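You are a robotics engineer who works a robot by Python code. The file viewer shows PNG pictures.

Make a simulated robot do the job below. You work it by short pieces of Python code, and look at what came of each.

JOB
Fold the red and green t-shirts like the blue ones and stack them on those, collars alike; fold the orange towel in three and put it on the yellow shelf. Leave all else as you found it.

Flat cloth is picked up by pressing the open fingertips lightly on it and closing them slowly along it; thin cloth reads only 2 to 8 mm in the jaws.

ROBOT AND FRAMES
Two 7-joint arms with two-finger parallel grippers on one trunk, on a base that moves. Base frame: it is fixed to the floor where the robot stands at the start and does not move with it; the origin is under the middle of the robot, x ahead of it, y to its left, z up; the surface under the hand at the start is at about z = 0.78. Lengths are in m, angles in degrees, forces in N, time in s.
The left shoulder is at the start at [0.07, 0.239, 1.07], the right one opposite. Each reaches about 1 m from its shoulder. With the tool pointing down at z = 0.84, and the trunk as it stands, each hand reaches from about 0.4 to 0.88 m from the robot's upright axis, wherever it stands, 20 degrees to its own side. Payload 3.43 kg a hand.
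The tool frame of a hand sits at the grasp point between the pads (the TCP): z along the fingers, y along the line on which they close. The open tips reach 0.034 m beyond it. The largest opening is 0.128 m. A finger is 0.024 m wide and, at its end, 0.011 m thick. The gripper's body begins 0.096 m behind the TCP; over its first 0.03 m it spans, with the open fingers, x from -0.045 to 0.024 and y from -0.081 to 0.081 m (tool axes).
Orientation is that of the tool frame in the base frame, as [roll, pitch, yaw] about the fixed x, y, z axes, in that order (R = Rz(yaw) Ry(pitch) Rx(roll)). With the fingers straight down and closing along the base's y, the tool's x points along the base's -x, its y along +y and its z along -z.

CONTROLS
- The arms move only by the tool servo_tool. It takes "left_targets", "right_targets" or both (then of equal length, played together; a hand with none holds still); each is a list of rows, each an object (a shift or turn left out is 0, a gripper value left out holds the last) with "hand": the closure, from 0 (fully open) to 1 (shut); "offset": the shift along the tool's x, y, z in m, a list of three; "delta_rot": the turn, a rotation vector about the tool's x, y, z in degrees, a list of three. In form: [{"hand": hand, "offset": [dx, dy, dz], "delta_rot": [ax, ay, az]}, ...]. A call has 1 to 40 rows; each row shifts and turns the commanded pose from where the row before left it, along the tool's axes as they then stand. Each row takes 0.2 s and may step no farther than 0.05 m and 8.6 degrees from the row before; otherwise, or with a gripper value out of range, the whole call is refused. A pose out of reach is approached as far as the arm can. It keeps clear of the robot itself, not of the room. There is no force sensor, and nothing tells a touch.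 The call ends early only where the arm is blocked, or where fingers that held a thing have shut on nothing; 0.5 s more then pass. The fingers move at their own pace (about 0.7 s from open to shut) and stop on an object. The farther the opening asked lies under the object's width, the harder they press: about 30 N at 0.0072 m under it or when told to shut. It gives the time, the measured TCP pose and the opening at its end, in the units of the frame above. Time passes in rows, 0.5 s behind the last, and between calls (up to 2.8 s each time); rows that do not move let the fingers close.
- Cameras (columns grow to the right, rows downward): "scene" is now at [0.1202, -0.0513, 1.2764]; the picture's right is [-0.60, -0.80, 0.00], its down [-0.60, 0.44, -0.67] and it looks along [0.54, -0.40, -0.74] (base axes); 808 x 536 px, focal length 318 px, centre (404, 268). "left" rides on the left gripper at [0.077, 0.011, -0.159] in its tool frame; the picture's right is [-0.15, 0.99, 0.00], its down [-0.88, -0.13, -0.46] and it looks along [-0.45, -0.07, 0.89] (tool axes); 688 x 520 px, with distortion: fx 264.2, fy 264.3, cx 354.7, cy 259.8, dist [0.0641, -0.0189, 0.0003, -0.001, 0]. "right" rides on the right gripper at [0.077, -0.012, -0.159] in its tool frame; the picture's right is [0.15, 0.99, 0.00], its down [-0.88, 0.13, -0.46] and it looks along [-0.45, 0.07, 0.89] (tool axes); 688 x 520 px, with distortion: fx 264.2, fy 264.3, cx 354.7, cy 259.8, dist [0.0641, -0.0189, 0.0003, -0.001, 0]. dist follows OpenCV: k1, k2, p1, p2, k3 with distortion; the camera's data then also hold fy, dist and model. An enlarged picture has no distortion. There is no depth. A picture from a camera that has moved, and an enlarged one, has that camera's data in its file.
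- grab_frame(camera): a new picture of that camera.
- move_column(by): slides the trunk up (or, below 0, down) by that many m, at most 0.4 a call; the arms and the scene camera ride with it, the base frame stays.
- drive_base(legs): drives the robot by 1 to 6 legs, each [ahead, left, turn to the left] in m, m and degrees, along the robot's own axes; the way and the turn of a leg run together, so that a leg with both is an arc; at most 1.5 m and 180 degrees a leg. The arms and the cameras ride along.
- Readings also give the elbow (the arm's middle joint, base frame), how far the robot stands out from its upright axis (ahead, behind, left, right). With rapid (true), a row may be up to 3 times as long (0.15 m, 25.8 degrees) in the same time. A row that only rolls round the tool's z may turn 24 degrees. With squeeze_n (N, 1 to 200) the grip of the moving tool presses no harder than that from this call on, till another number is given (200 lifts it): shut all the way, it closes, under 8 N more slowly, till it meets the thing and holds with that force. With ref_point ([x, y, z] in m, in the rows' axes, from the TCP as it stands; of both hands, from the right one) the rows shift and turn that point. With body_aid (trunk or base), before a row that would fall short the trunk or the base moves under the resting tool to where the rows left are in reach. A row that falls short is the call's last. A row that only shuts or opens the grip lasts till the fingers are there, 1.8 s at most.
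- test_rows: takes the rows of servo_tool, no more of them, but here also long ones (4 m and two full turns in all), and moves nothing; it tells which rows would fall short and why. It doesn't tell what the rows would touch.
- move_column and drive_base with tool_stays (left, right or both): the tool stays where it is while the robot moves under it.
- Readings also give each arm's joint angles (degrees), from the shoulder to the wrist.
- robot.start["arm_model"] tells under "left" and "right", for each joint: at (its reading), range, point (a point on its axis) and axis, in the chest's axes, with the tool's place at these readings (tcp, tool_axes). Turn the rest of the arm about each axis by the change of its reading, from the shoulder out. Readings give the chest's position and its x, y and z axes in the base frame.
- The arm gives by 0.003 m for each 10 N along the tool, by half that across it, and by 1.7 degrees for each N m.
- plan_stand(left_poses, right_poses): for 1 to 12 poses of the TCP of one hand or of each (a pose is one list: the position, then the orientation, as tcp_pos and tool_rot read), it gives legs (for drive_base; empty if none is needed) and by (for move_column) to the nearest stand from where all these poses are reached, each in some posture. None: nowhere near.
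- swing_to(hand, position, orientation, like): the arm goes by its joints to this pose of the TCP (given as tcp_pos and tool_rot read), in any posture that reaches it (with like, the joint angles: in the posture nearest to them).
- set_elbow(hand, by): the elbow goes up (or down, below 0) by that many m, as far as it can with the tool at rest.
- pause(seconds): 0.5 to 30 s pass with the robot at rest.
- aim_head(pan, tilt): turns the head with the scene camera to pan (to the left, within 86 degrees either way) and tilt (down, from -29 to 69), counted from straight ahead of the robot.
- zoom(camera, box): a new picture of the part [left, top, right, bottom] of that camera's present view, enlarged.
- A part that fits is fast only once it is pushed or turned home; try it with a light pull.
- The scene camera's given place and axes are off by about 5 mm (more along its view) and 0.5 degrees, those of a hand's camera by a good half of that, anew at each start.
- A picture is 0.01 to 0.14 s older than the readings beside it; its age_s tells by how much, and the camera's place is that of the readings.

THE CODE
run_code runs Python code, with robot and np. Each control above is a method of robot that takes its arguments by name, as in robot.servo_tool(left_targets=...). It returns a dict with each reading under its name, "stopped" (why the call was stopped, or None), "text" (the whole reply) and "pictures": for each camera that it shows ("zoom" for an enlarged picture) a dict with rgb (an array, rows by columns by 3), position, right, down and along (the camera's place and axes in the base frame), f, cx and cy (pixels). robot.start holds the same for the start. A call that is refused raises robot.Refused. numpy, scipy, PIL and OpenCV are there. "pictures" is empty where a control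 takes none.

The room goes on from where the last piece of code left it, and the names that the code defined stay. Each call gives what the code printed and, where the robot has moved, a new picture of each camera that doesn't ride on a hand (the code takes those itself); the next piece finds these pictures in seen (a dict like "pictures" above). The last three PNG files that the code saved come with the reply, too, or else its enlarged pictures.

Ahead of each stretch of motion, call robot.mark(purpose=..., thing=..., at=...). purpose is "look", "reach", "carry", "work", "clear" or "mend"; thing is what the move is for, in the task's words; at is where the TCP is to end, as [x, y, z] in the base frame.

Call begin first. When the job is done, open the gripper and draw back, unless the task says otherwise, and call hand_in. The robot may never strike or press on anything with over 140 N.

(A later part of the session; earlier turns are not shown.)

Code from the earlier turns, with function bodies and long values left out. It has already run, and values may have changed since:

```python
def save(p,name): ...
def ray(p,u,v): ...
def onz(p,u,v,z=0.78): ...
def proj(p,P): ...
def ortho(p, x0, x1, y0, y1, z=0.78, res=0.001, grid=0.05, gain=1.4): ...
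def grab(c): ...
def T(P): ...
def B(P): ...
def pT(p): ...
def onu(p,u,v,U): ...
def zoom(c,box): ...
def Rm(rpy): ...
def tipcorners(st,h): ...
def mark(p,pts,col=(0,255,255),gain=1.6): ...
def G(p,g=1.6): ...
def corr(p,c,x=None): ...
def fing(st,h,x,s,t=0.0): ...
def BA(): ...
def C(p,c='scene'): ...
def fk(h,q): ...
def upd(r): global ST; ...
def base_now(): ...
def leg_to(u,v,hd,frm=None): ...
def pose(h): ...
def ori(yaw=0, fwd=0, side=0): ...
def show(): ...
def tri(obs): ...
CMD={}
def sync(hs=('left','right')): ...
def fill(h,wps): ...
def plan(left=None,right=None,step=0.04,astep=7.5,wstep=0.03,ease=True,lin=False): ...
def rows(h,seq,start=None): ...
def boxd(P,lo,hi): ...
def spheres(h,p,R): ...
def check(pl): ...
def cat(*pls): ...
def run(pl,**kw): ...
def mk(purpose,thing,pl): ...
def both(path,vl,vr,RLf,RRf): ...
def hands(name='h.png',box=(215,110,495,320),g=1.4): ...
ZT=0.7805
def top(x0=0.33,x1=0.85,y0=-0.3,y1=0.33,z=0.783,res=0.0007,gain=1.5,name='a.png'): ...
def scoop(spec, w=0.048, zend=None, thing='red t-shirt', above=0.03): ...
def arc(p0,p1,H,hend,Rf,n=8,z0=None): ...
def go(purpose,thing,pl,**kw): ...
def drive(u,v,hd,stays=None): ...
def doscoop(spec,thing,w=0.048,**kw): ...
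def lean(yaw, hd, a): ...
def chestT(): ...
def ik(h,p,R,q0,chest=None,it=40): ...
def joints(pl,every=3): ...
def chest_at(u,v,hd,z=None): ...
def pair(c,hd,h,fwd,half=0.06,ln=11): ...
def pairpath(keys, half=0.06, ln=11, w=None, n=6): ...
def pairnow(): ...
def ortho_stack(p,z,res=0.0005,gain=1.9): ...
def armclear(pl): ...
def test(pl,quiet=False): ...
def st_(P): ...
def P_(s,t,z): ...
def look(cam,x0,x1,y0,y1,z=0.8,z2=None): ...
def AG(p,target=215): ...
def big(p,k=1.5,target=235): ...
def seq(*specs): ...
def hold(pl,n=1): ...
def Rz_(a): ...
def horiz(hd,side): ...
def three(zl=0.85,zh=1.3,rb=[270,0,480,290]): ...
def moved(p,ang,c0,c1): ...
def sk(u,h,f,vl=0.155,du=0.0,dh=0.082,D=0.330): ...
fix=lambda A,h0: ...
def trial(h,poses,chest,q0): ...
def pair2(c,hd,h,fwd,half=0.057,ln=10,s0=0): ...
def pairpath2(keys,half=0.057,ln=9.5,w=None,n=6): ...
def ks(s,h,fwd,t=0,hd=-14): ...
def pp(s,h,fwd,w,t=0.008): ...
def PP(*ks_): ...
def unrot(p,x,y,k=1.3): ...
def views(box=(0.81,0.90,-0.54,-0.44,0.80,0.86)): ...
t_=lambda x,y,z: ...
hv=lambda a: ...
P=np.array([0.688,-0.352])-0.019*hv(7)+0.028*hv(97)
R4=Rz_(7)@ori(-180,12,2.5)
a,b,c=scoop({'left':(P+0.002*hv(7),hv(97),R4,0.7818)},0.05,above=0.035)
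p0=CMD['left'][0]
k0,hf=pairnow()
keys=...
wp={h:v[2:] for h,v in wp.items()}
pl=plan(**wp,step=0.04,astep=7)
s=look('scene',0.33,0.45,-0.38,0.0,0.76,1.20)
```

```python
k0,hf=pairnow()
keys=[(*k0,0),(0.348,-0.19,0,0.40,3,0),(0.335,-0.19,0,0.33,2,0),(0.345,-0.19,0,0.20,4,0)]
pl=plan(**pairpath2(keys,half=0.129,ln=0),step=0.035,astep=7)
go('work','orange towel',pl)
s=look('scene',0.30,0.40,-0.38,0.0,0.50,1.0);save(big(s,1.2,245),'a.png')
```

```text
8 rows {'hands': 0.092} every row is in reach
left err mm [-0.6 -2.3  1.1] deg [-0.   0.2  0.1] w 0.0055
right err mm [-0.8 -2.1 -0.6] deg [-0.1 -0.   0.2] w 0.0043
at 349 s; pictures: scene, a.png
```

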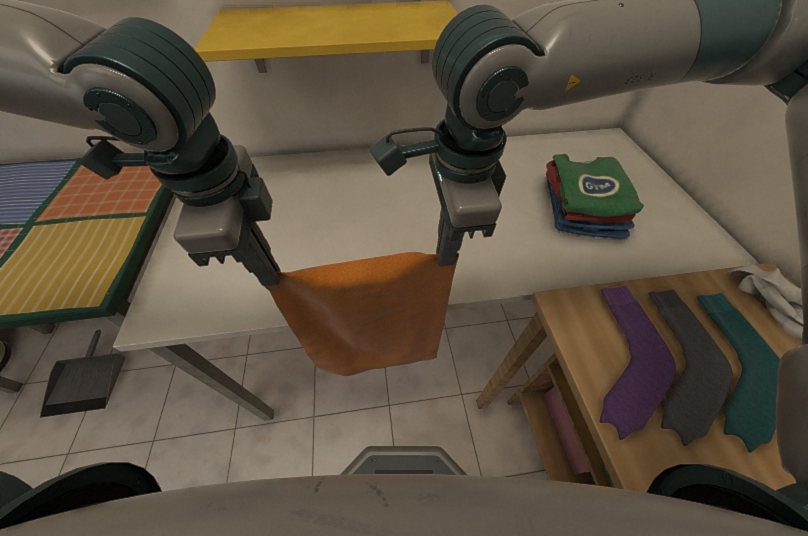

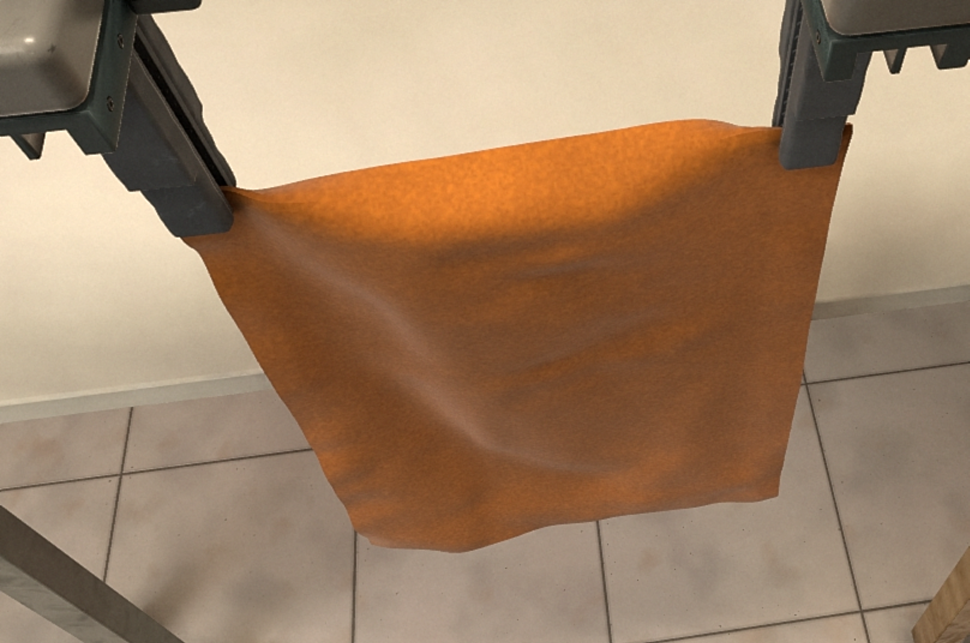

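```python
for xy in[(778,496),(372,545),(460,551)]:
    d=ray(s,xy[0]/1.2,xy[1]/1.2);o=s['position'];print([ (o+d*(u-o[0])/d[0]).round(3) for u in(0.335,0.35)])
k0,hf=pairnow()
keys=[(*k0,0),(0.375,-0.19,0,0.12,8,0),(0.46,-0.19,0,0.06,16,0),(0.60,-0.19,0,0.04,26,0),(0.76,-0.19,0,0.04,36,0)]
pl=plan(**pairpath2(keys,half=0.131,ln=0),step=0.033,astep=7)
go('work','orange towel',pl)
Z=top(0.30,0.85,-0.42,0.05,ZT+0.003,0.0007,1.2)
```

```text
[array([ 0.335, -0.343,  0.569]), array([ 0.35 , -0.35 ,  0.527])]
[array([ 0.335, -0.05 ,  0.581]), array([ 0.35 , -0.041,  0.539])]
[array([ 0.335, -0.106,  0.544]), array([ 0.35, -0.1 ,  0.5 ])]
16 rows {'left table': 0.092, 'right table': 0.092, 'hands': 0.096, 'left arm': 0.099, 'right arm': 0.099} every row is in reach
left err mm [-0.4 -1.9  0.3] deg [-0.2  0.1  0.1] w 0.0055
right err mm [-0.7 -2.4 -0.4] deg [ 0. -0. -0.] w 0.004
at 356 s; pictures: scene, a.png
```

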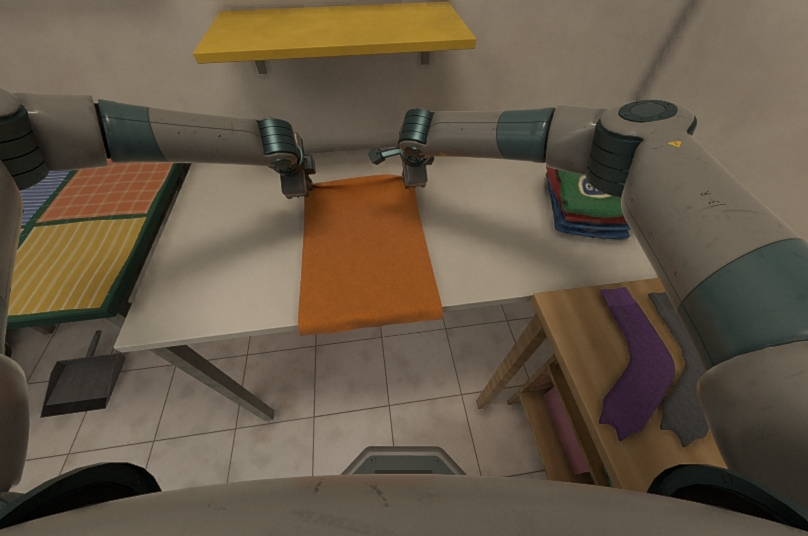

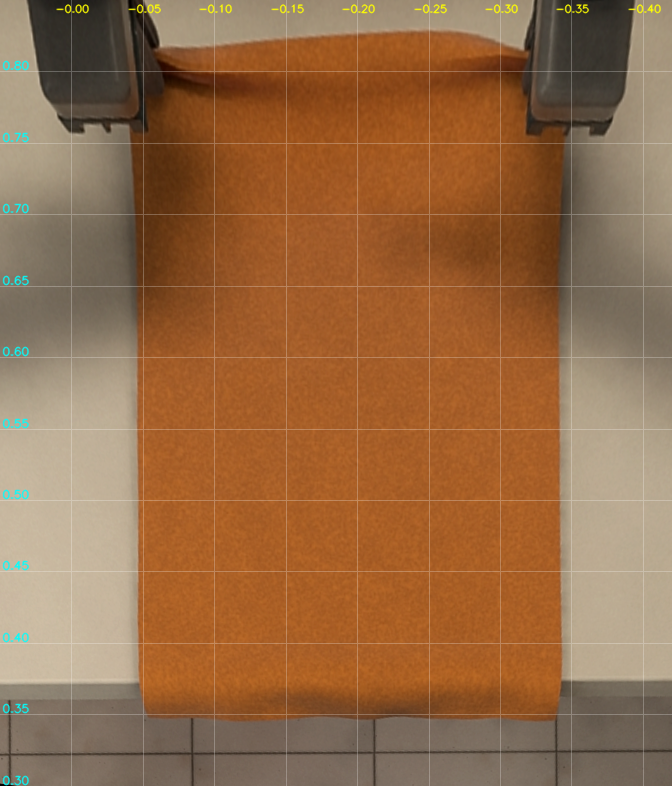

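```python
k0,hf=pairnow()
keys=[(*k0,0),(0.80,-0.19,0,0.036,40,0),(0.832,-0.19,0,0.032,43,0)]
pl=plan(**pairpath2(keys,half=0.132,ln=0),step=0.025,astep=7)
go('work','orange towel',pl)
Z=top(0.33,0.90,-0.42,0.05,ZT+0.003,0.0007,1.2)
hands('b.png',box=(60,0,640,420));
```

```text
4 rows {'left shelf': 0.084, 'left table': 0.066, 'right shelf': 0.084, 'right table': 0.066, 'hands': 0.098, 'left arm': 0.082, 'right arm': 0.082} every row is in reach
left err mm [-0.5 -2.5  0.4] deg [-0.1  0.1 -0. ] w 0.0055
right err mm [-0.8 -1.9  0.4] deg [ 0.   0.1 -0. ] w 0.004
at 358 s; pictures: scene, a.png, b.png
```

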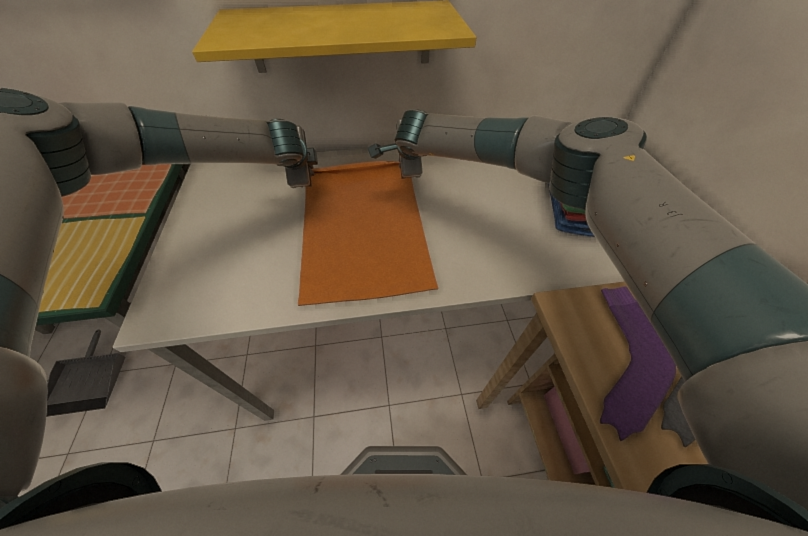

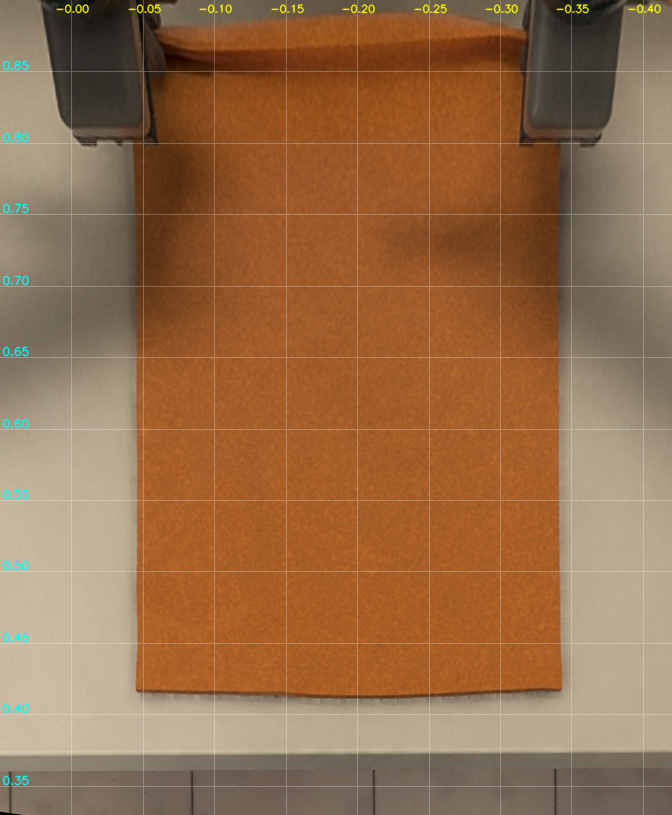

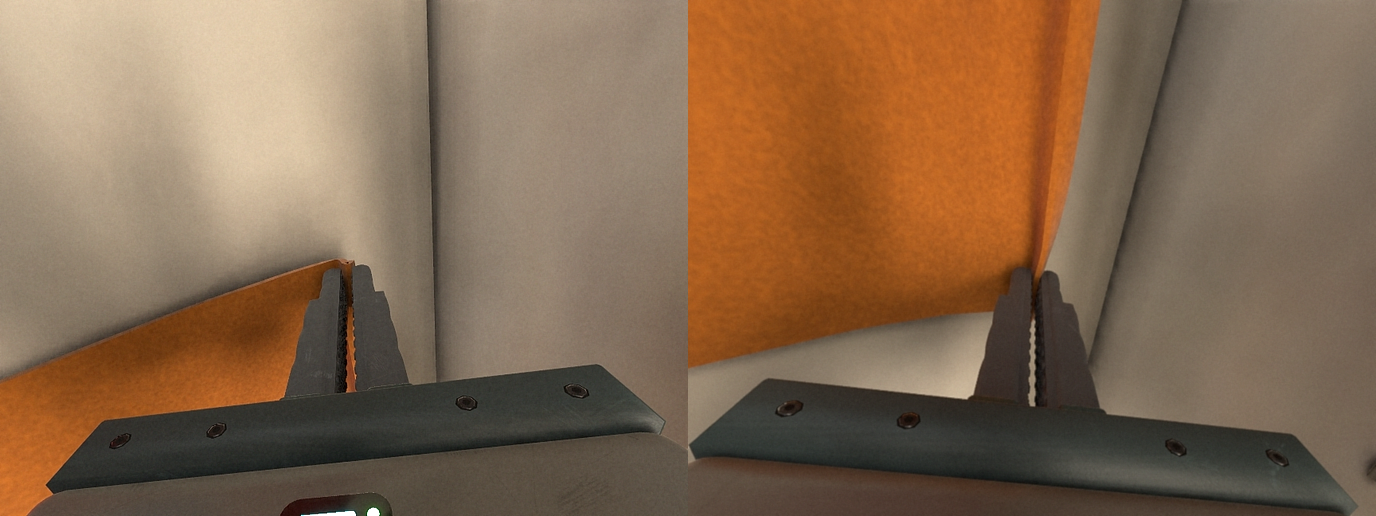

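```python
k0,hf=pairnow()
keys=[(*k0,0),(0.812,-0.19,0,0.070,42,0),(0.765,-0.19,0,0.096,41,0),(0.71,-0.19,0,0.098,41,0),(0.655,-0.19,0,0.075,42,0),(0.618,-0.19,0,0.042,43,0),(0.606,-0.19,0,0.024,44,0)]
pl=plan(**pairpath2(keys,half=0.1325,ln=0),step=0.025,astep=7)
go('work','orange towel',pl)
Z=top(0.36,0.80,-0.42,0.05,ZT+0.008,0.0006,1.2)
hands('b.png',box=(60,0,640,420));
```

```text
13 rows {'left shelf': 0.054, 'left table': 0.056, 'right shelf': 0.054, 'right table': 0.056, 'hands': 0.099, 'left arm': 0.067, 'right arm': 0.067} every row is in reach
left err mm [-0.  -2.8  0.4] deg [ 0.2 -0.  -0.3] w 0.0055
right err mm [-0.9 -2.2 -0.1] deg [-0.1 -0.1  0. ] w 0.004
at 361 s; pictures: scene, a.png, b.png
```

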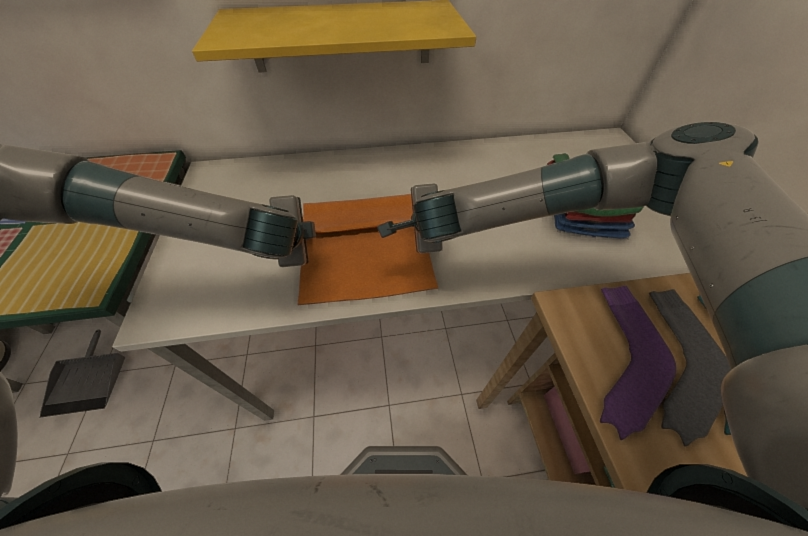

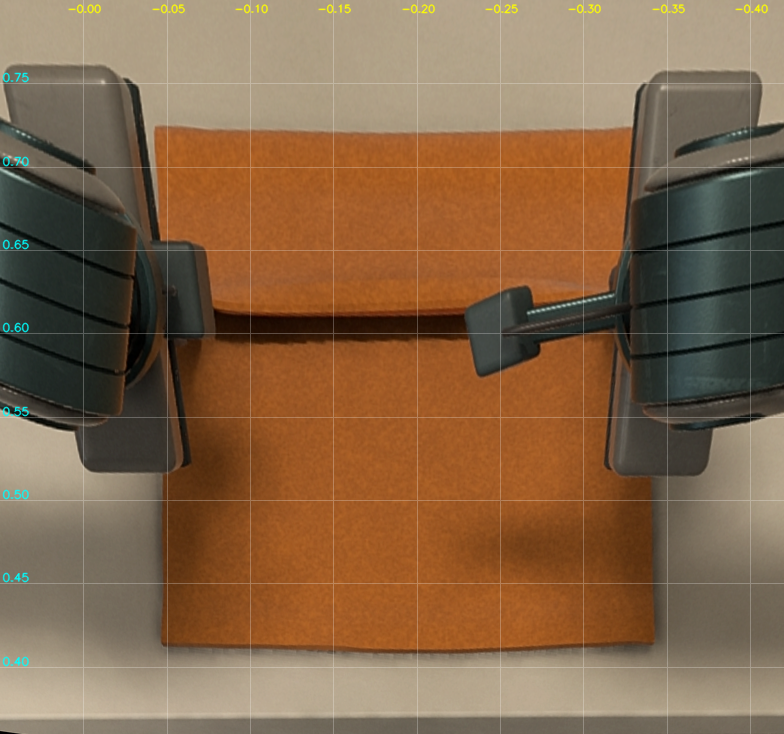

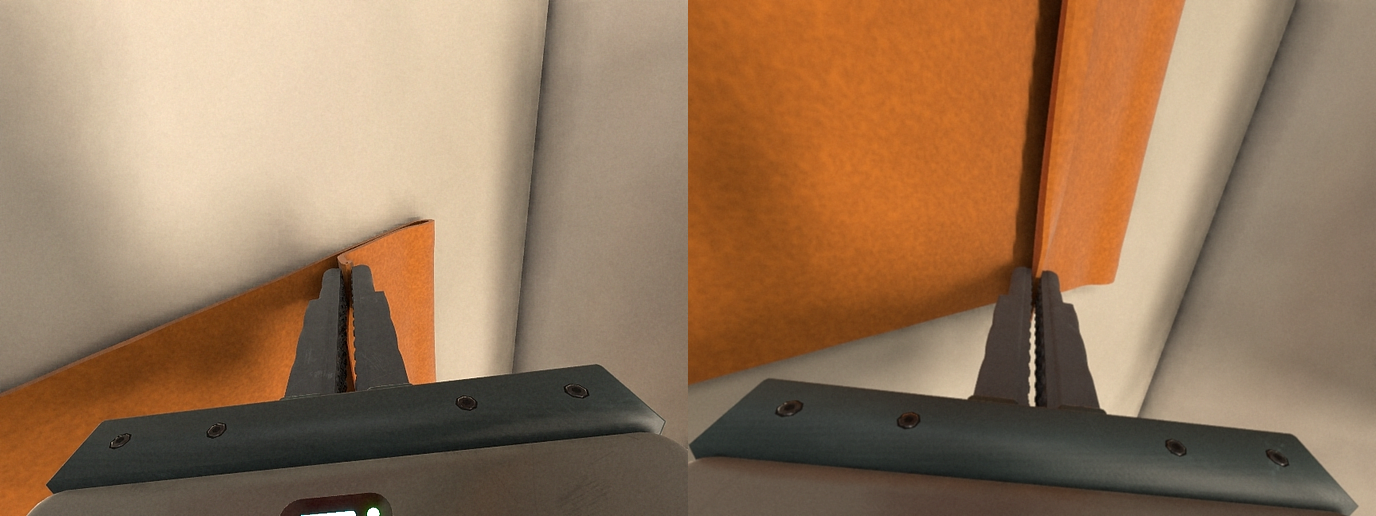

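```python
def QQ(*ks_,half=0.1325,v=-0.19):
    X=[pair2((u,v),0,h,f,half,0,0) for u,h,f,w in ks_];return dict(left=[(*x[0],k[3]) for x,k in zip(X,ks_)],right=[(*x[1],k[3]) for x,k in zip(X,ks_)])
pl=seq((QQ((0.596,0.031,42,0.036)),dict(wstep=0.012,ease=False)),
       (QQ((0.570,0.030,32,0.042),(0.50,0.045,16,0.05),(0.425,0.045,4,0.05),half=0.131),dict(step=0.03)))
go('clear','orange towel',pl)
Z=top(0.36,0.80,-0.42,0.05,ZT+0.008,0.0006,1.2)
l=look('left',0.38,0.75,-0.12,0.0,0.783);r=look('right',0.38,0.75,-0.38,-0.24,0.783)
save(np.hstack([ortho(l,0.36,0.76,-0.14,0.0,0.784,0.0005,gain=1.2),ortho(r,0.36,0.76,-0.38,-0.24,0.784,0.0005,gain=1.2)]),'b.png')
```

```text
10 rows {'left table': 0.06, 'right table': 0.06, 'hands': 0.096} every row is in reach
left err mm [-0.3 -2.4  1.3] deg [ 0.2 -0.1 -0. ] w 0.0495
right err mm [-0.5 -2.5  0.1] deg [-0.1 -0.1  0. ] w 0.049
at 363 s; pictures: scene, a.png, b.png
```

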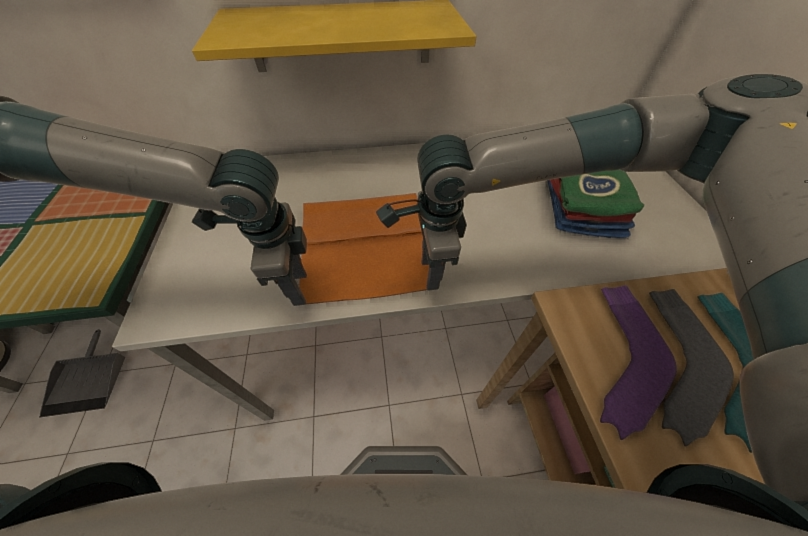

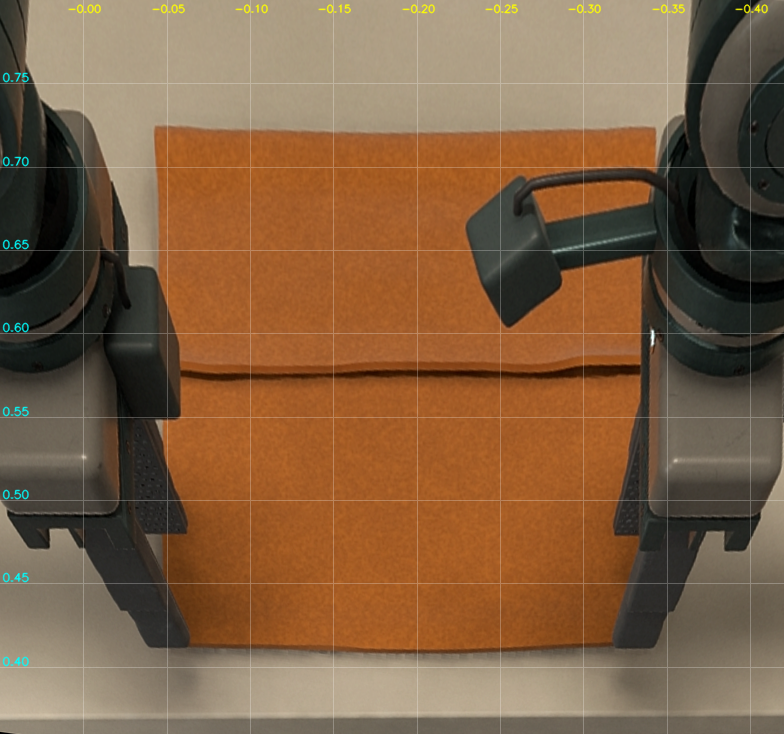

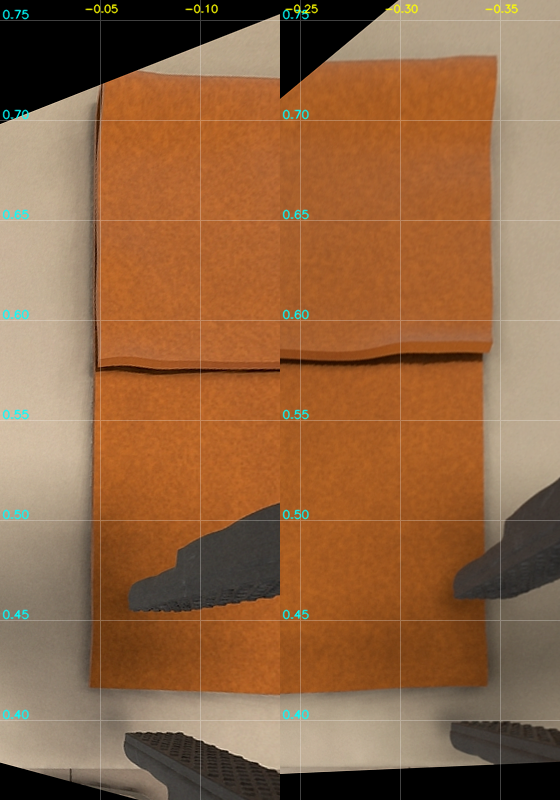

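```python
doscoop({'left':((0.443,-0.060),(1,0),ori(-90,2.5,0),0.7795),'right':((0.444,-0.322),(1,0),ori(-90,2.5,0),0.7795)},'orange towel',w=0.048,above=0.022)
hands('b.png');
```

```text
12 rows {'hands': 0.096} every row is in reach
left err mm [-2.1 -3.   3.9] deg [-0.3  0.2 -0.1] w 0.0027
right err mm [-1.4 -2.   3.7] deg [ 0.2 -0.1 -0. ] w 0.0035
at 366 s; pictures: scene, b.png
```

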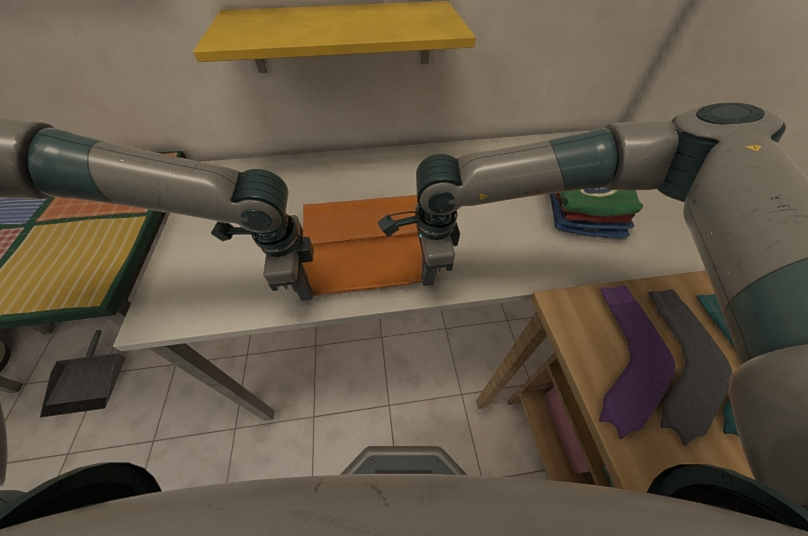

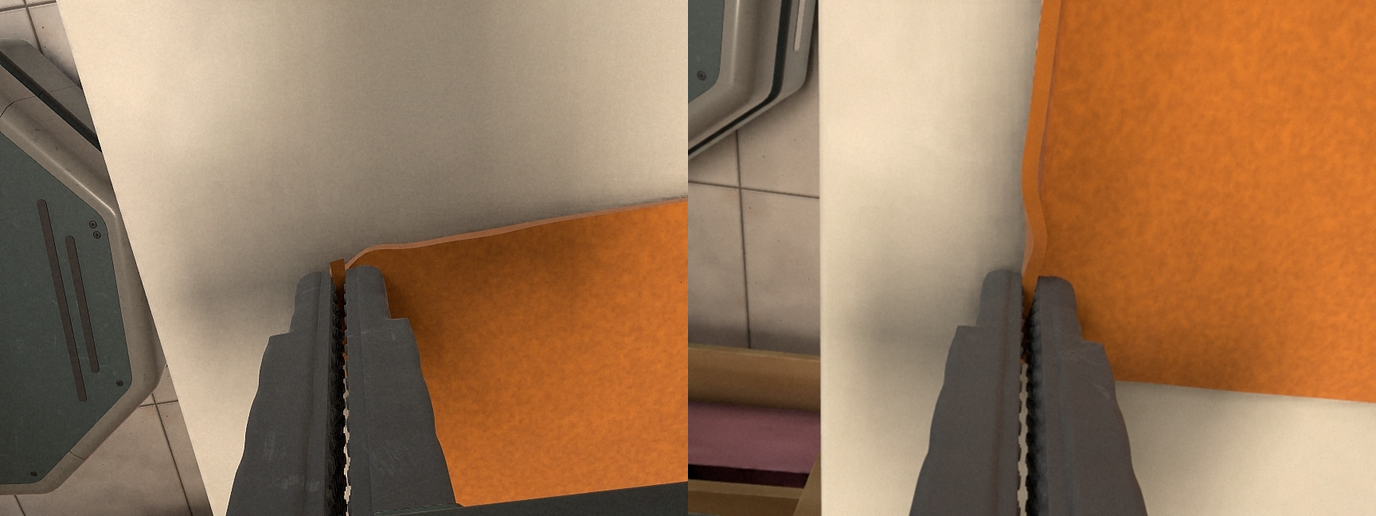

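```python
k0,hf=pairnow();print(k0,hf)
v0=k0[1]
keys=[(*k0,0),(0.447,v0,0,0.035,2,0),(0.49,v0,0,0.082,0,0),(0.555,v0,0,0.102,0,0),(0.62,v0,0,0.088,3,0),(0.665,v0,0,0.055,6,0),(0.683,v0,0,0.030,7,0)]
pl=plan(**pairpath2(keys,half=hf+0.0005,ln=0),step=0.025,astep=7)
go('work','orange towel',pl)
Z=top(0.46,0.80,-0.42,0.05,ZT+0.012,0.0006,1.2)
hands('b.png',box=(60,0,640,420));
```

```text
(np.float64(0.4405), np.float64(-0.191), np.float64(0.21868511942298596), np.float64(-0.0014999999999999458), np.float64(2.4999818134078384)) 0.13100095419499816
14 rows {'left shelf': 0.039, 'right shelf': 0.039, 'hands': 0.097, 'left arm': 0.037, 'right arm': 0.037} every row is in reach
left err mm [-0.9 -2.3  0.2] deg [-0.2  0.1 -0.2] w 0.0027
right err mm [-0.8 -2.1 -0. ] deg [-0.1 -0.  -0. ] w 0.0035
at 370 s; pictures: scene, a.png, b.png
```

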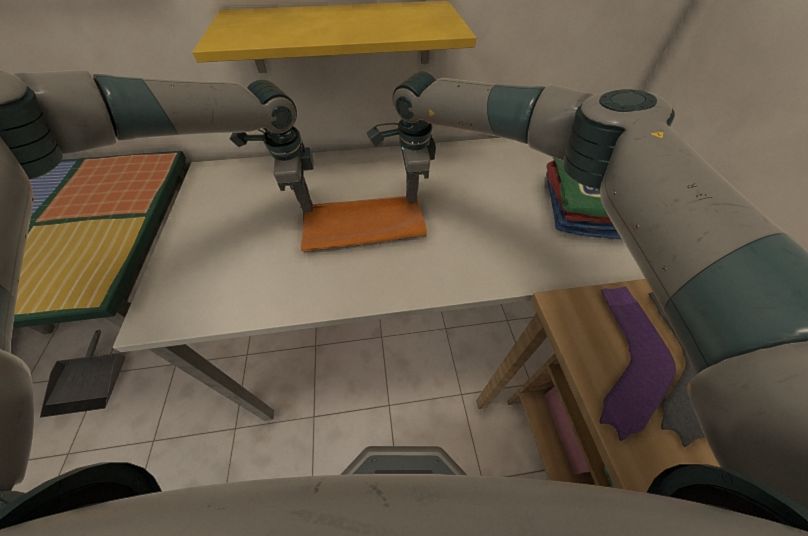

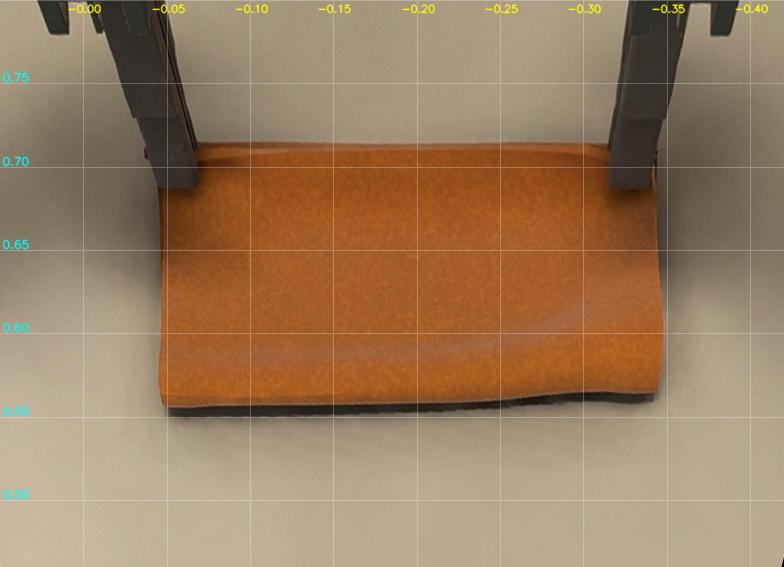

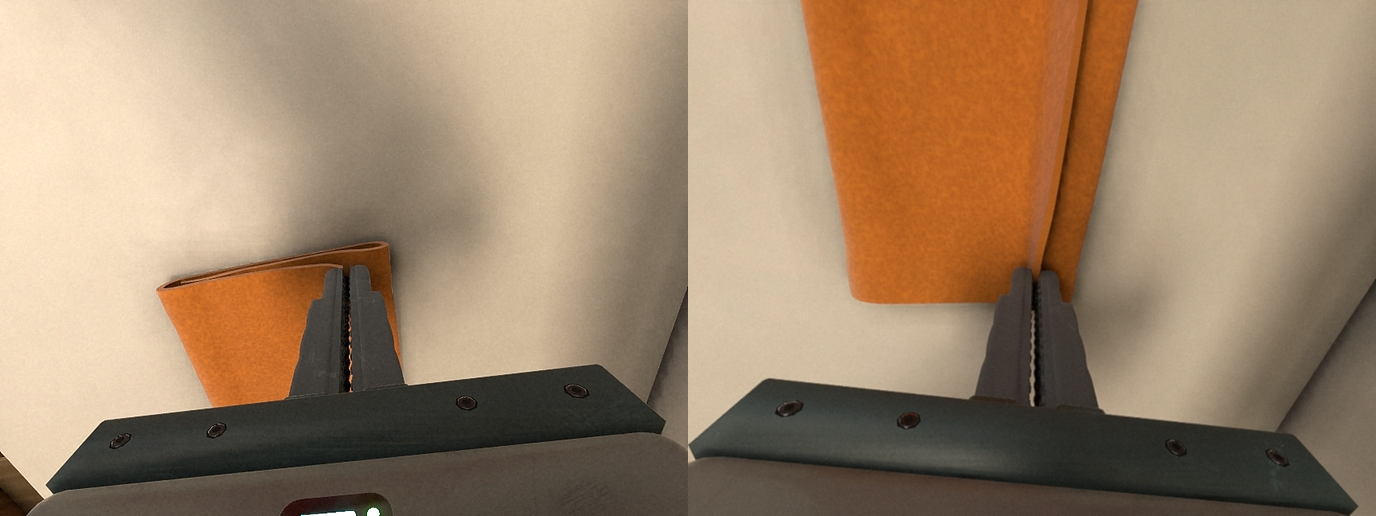

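```python
hh=hf+0.0005
pl=seq((QQ((0.691,0.026,8,None),half=hh,v=v0),dict(step=0.01,ease=False)),
       (QQ((0.707,0.029,11,0.036),half=hh,v=v0),dict(wstep=0.012,ease=False)),
       (QQ((0.728,0.030,15,0.04),(0.725,0.062,17,0.046),half=hh,v=v0),dict(step=0.02,ease=False)),
       (QQ((0.65,0.072,12,0.054),(0.572,0.052,6,0.056),half=0.121,v=-0.1915),dict(step=0.035)))
go('clear','orange towel',pl)
Z=top(0.46,0.80,-0.42,0.05,ZT+0.012,0.0006,1.2)
l=look('left',0.53,0.74,-0.10,-0.03,0.78,0.81);save(big(l,1.2),'b.png')
r=look('right',0.53,0.74,-0.36,-0.24,0.783);save(np.hstack([ortho(l,0.52,0.76,-0.12,-0.02,0.79,0.0004,gain=1.2),ortho(r,0.52,0.76,-0.37,-0.25,0.79,0.0004,gain=1.2)]),'c.png')
```

```text
13 rows {'left shelf': 0.033, 'right shelf': 0.033, 'hands': 0.078, 'left arm': 0.031, 'right arm': 0.031} every row is in reach
left err mm [-1.1 -2.6  0.2] deg [-0.1  0.1 -0.1] w 0.0542
right err mm [-1.  -1.9 -0.4] deg [-0.2  0.1 -0.1] w 0.057
at 373 s; pictures: scene, a.png, b.png, c.png
```

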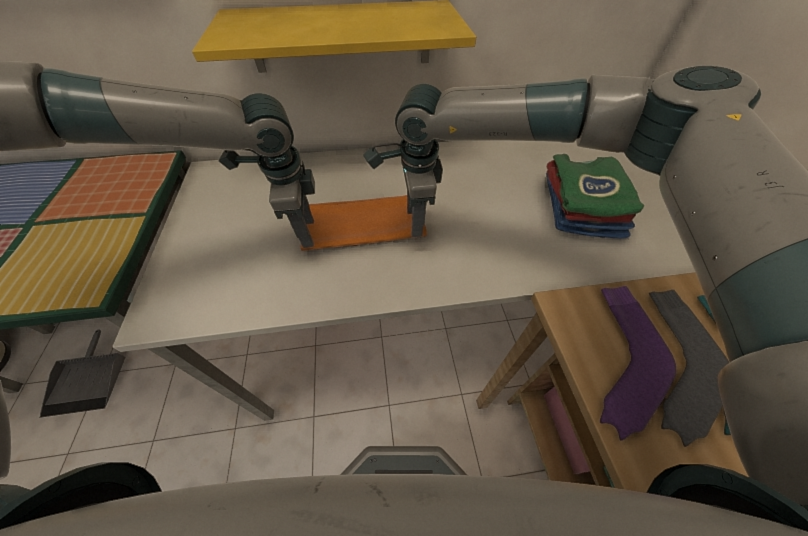

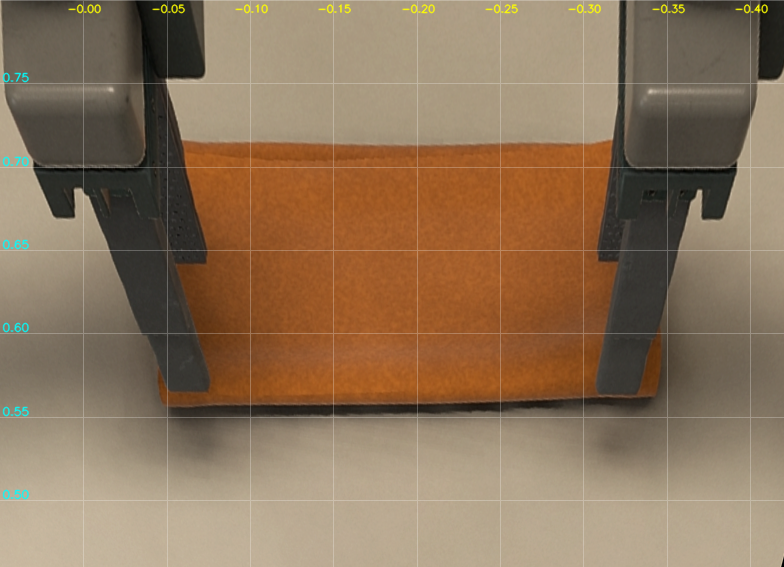

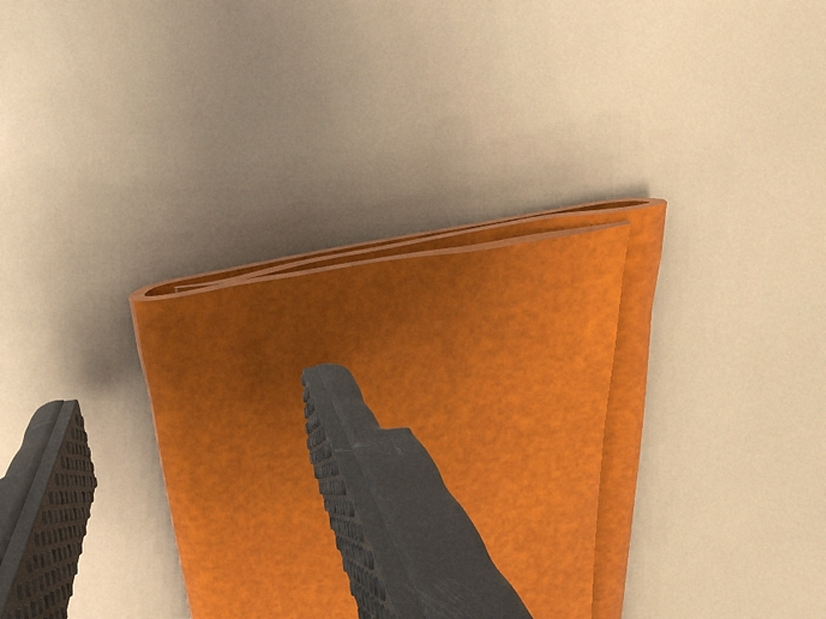

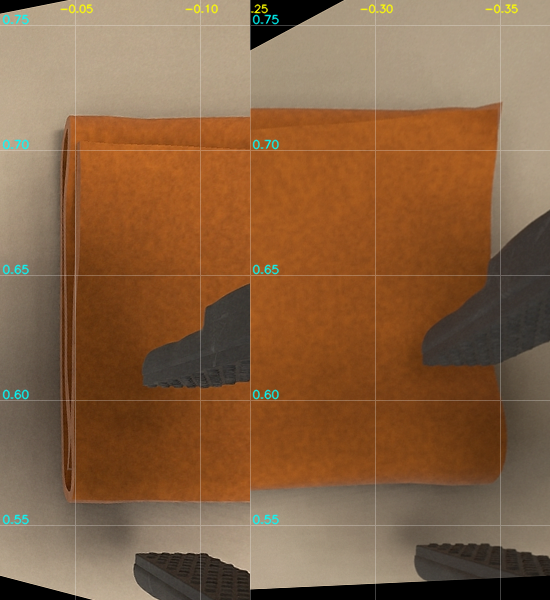

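```python
doscoop({'left':((0.600,-0.072),(1,0),ori(-90,7,0),0.7833),'right':((0.604,-0.311),(1,0),ori(-90,7,0),0.7833)},'orange towel',w=0.056,zend=0.7820,above=0.03)
hands('b.png',box=(160,80,560,380));
```

```text
13 rows {'hands': 0.075} every row is in reach
left err mm [-2.5 -4.2  5.5] deg [-0.4 -0.3 -0.2] w 0.0107
right err mm [-2.2 -1.3  5.1] deg [ 0.1 -0.2 -0.2] w 0.0112
at 376 s; pictures: scene, b.png
```

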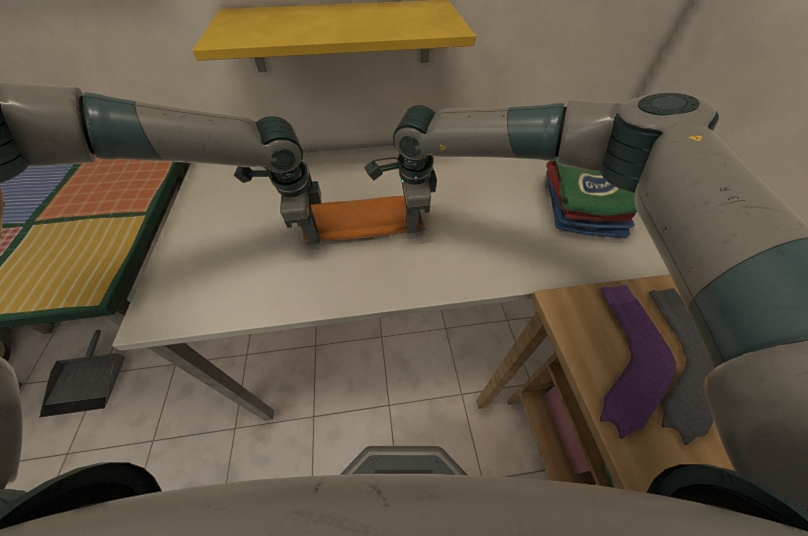

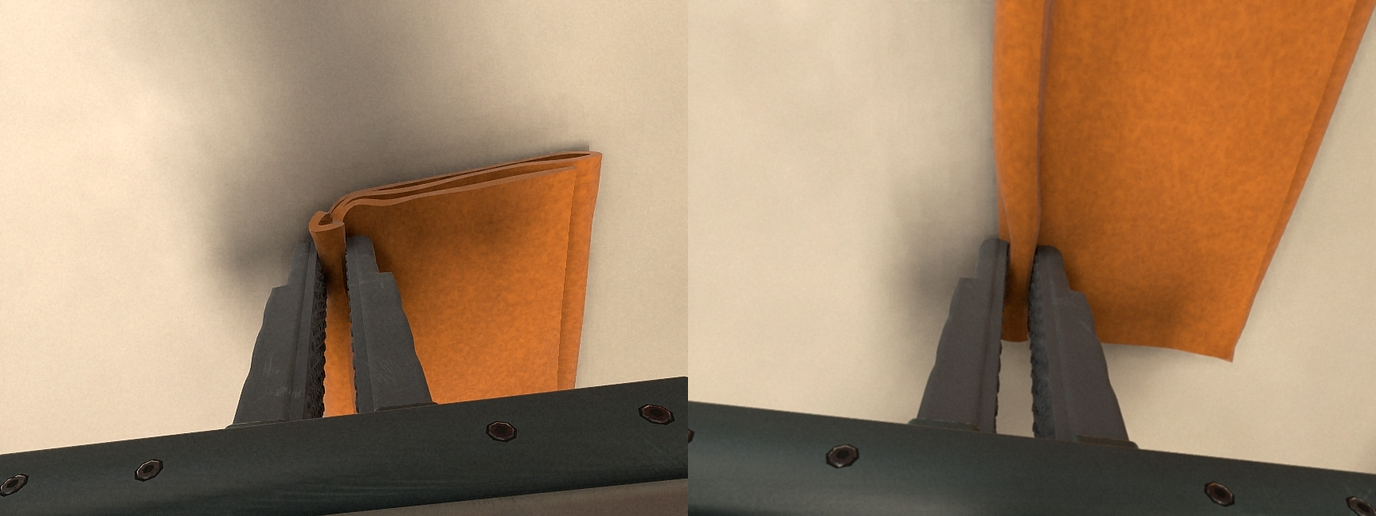

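```python
k0,hf=pairnow();print(k0,hf)
keys=[(*k0,0),(0.602,-0.193,k0[2],0.05,8,0),(0.59,-0.205,0,0.14,12,0),(0.555,-0.235,-4,0.28,19,0),(0.545,-0.255,-6,0.40,26,0)]
pl=plan(**pairpath2(keys,half=hf+0.0005,ln=0),step=0.035,astep=7)
go('carry','orange towel',pl)
robot.mark(purpose='carry',thing='orange towel',at=B([0.80,-0.07,1.19]).round(3).tolist())
r=upd(robot.move_column(by=0.11));sync();print(r['stopped'])
drive(0.07,-0.195,-2);show()
s=look('scene',0.64,0.98,-0.47,0.08,1.12,1.30);save(big(s,1.2,245),'a.png')
hands('b.png',box=(100,40,620,400));
```

```text
(np.float64(0.599), np.float64(-0.1915), np.float64(0.958835661249509), np.float64(0.0015000000000000568), np.float64(6.999029553324159)) 0.11951673522984134
13 rows {'left shelf': 0.09, 'right shelf': 0.089, 'hands': 0.076} every row is in reach
left err mm [-1.  -2.8  0.4] deg [0.3 0.2 0.1] w 0.0097
right err mm [-1.3 -2.7 -0.8] deg [-0.1  0.  -0.1] w 0.01
None
base [ 0.0691 -0.1964 -1.9   ]
t 384.0 base [ 0.0691 -0.1964 -1.9   ] chest z 1.2694 head [-0.1, 52.0]
left tcp [ 0.6728 -0.0613  1.3198] tip [ 0.6875 -0.0612  1.2892] z [ 0.43  0.01 -0.9 ] x [-0.01  1.    0.  ] w 0.01 q [129.7, 34.4, -100.1, 108.5, 99.6, -85.5, -15.5] elb [0.44 0.25 1.5 ]
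right tcp [ 0.6731 -0.3017  1.3194] tip [ 0.6879 -0.3017  1.2888] z [ 0.44 -0.   -0.9 ] x [-0.  1. -0.] w 0.01 q [120.4, 28.3, -88.1, 104.9, -85.2, 92.0, -15.1] elb [ 0.46 -0.62  1.47]
at 385 s; pictures: scene, a.png, b.png
```

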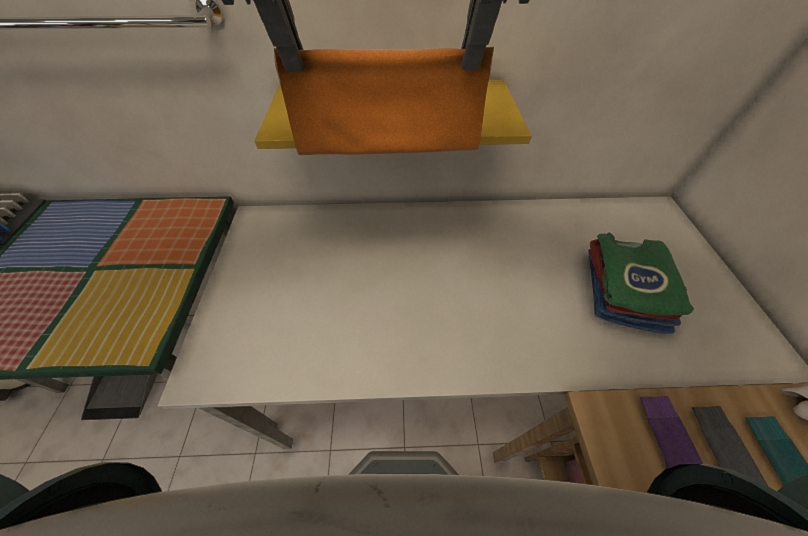

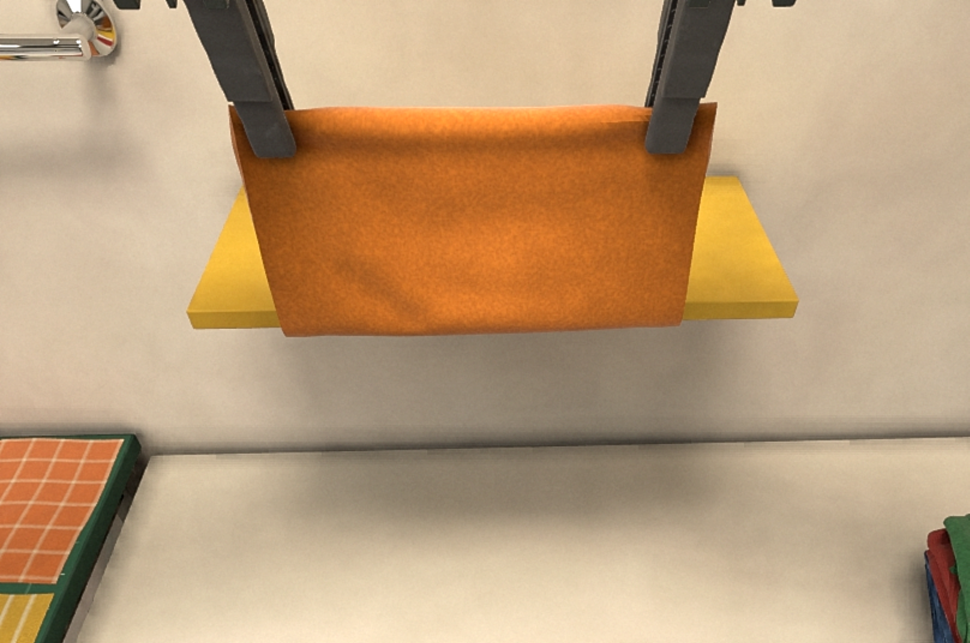

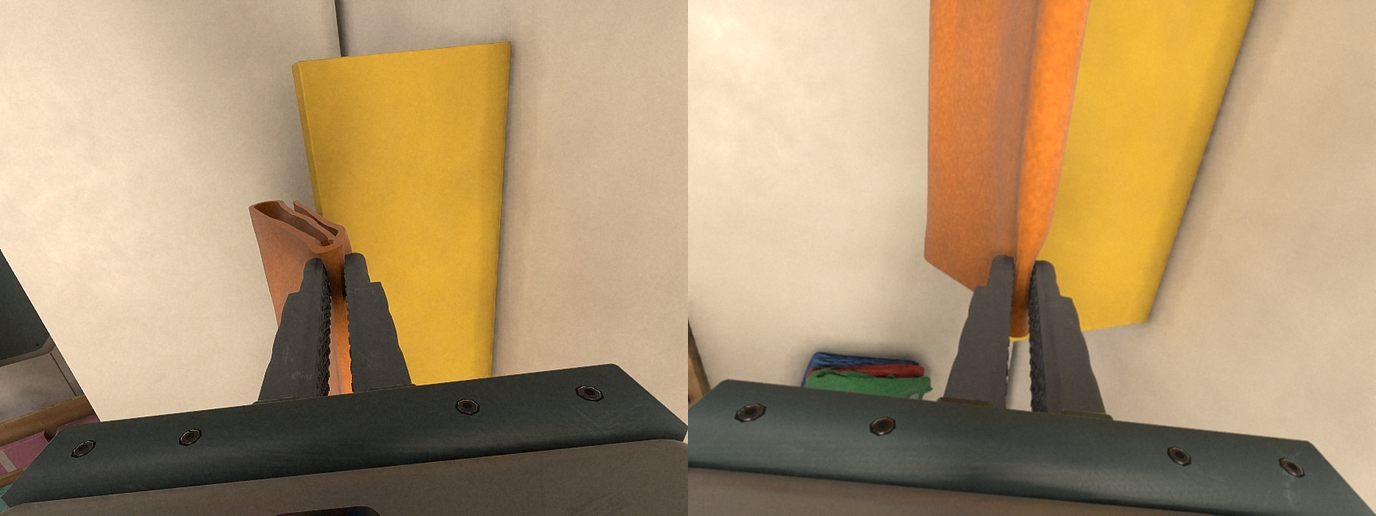

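```python
l=C(zoom('left',(100,40,620,400)),'left');r=C(zoom('right',(100,40,620,400)),'right')
for nm,obs in[('shelf FL',[(s,(189/1.2,312/1.2)),(l,(301,62))]),('shelf BR',[(s,(738/1.2,177/1.2)),(r,(1147-688,322))]),('towel BL',[(s,(284/1.2,335/1.2)),(l,(250,207))]),('towel BR',[(s,(681/1.2,325/1.2)),(r,(925-688,260))])]:
    P,e=tri(obs);print(nm,P.round(4),e)
print(onz(l,510,42,1.138),onz(s,798/1.2,301/1.2,1.138))
k0,hf=pairnow();HS=1.138-ZT
keys=[(*k0,0),(0.80,-0.186,0,HS+0.155,36,0),(0.90,-0.19,0,HS+0.146,41,0),(0.925,-0.19,0,HS+0.125,42,0),(0.90,-0.19,0,HS+0.092,42,0),(0.86,-0.19,0,HS+0.056,43,0),(0.818,-0.19,0,HS+0.024,44,0)]
pl=plan(**pairpath2(keys,half=hf,ln=0),step=0.028,astep=7)
print(test(pl));joints(pl,4)
```

```text
shelf FL [0.7474 0.0641 1.1357] [array([-0.1,  0. ]), array([0.1, 0.1])]
shelf BR [ 0.9954 -0.4568  1.1311] [array([ 0., -0.]), array([-0., -0.])]
towel BL [ 0.6724 -0.0347  1.1609] [array([-0.4,  0.2]), array([0.3, 0.4])]
towel BR [ 0.661  -0.3335  1.1717] [array([ 2.3, -0.7]), array([-0.1, -2.5])]
[0.9778 0.0626 1.138 ] [ 0.7446 -0.4517  1.138 ]
15 rows {'left shelf': 0.014, 'left wall': 0.077, 'right shelf': 0.014, 'right wall': 0.077, 'hands': 0.076} every row is in reach
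True
left 0 [ 0.7  -0.06  1.29] [ 129.   34. -101.  107.   97.  -84.  -17.] err 0.000 elb [0.45 0.25 1.5 ]
left 4 [ 0.82 -0.07  1.29] [ 124.   30. -103.   94.   85.  -77.  -23.] err 0.000 elb [0.48 0.22 1.48]
left 8 [ 0.92 -0.07  1.26] [ 117.   24. -105.   78.   79.  -68.  -30.] err 0.000 elb [0.52 0.18 1.44]
left 12 [ 0.85 -0.07  1.19] [ 115.   30. -109.  101.   67.  -68.  -11.] err 0.000 elb [0.51 0.23 1.42]
left 14 [ 0.82 -0.07  1.16] [ 115.   32. -110.  109.   63.  -70.   -4.] err 0.000 elb [0.51 0.24 1.42]
right 0 [ 0.7  -0.3   1.29] [120.  28. -89. 103. -87.  91. -17.] err 0.000 elb [ 0.47 -0.62  1.46]
right 4 [ 0.82 -0.31  1.29] [ 116.   25.  -92.   91. -100.   83.  -25.] err 0.000 elb [ 0.49 -0.59  1.44]
right 8 [ 0.92 -0.31  1.26] [ 110.   20.  -94.   74. -107.   73.  -34.] err 0.000 elb [ 0.52 -0.56  1.41]
right 12 [ 0.85 -0.31  1.19] [ 107.   27.  -97.   98. -116.   74.  -16.] err 0.000 elb [ 0.51 -0.61  1.38]
right 14 [ 0.82 -0.31  1.16] [ 106.   29.  -98.  106. -120.   75.   -9.] err 0.000 elb [ 0.5  -0.62  1.37]
at 387 s; pictures: scene, 705_zoom.png, 706_zoom.png
```

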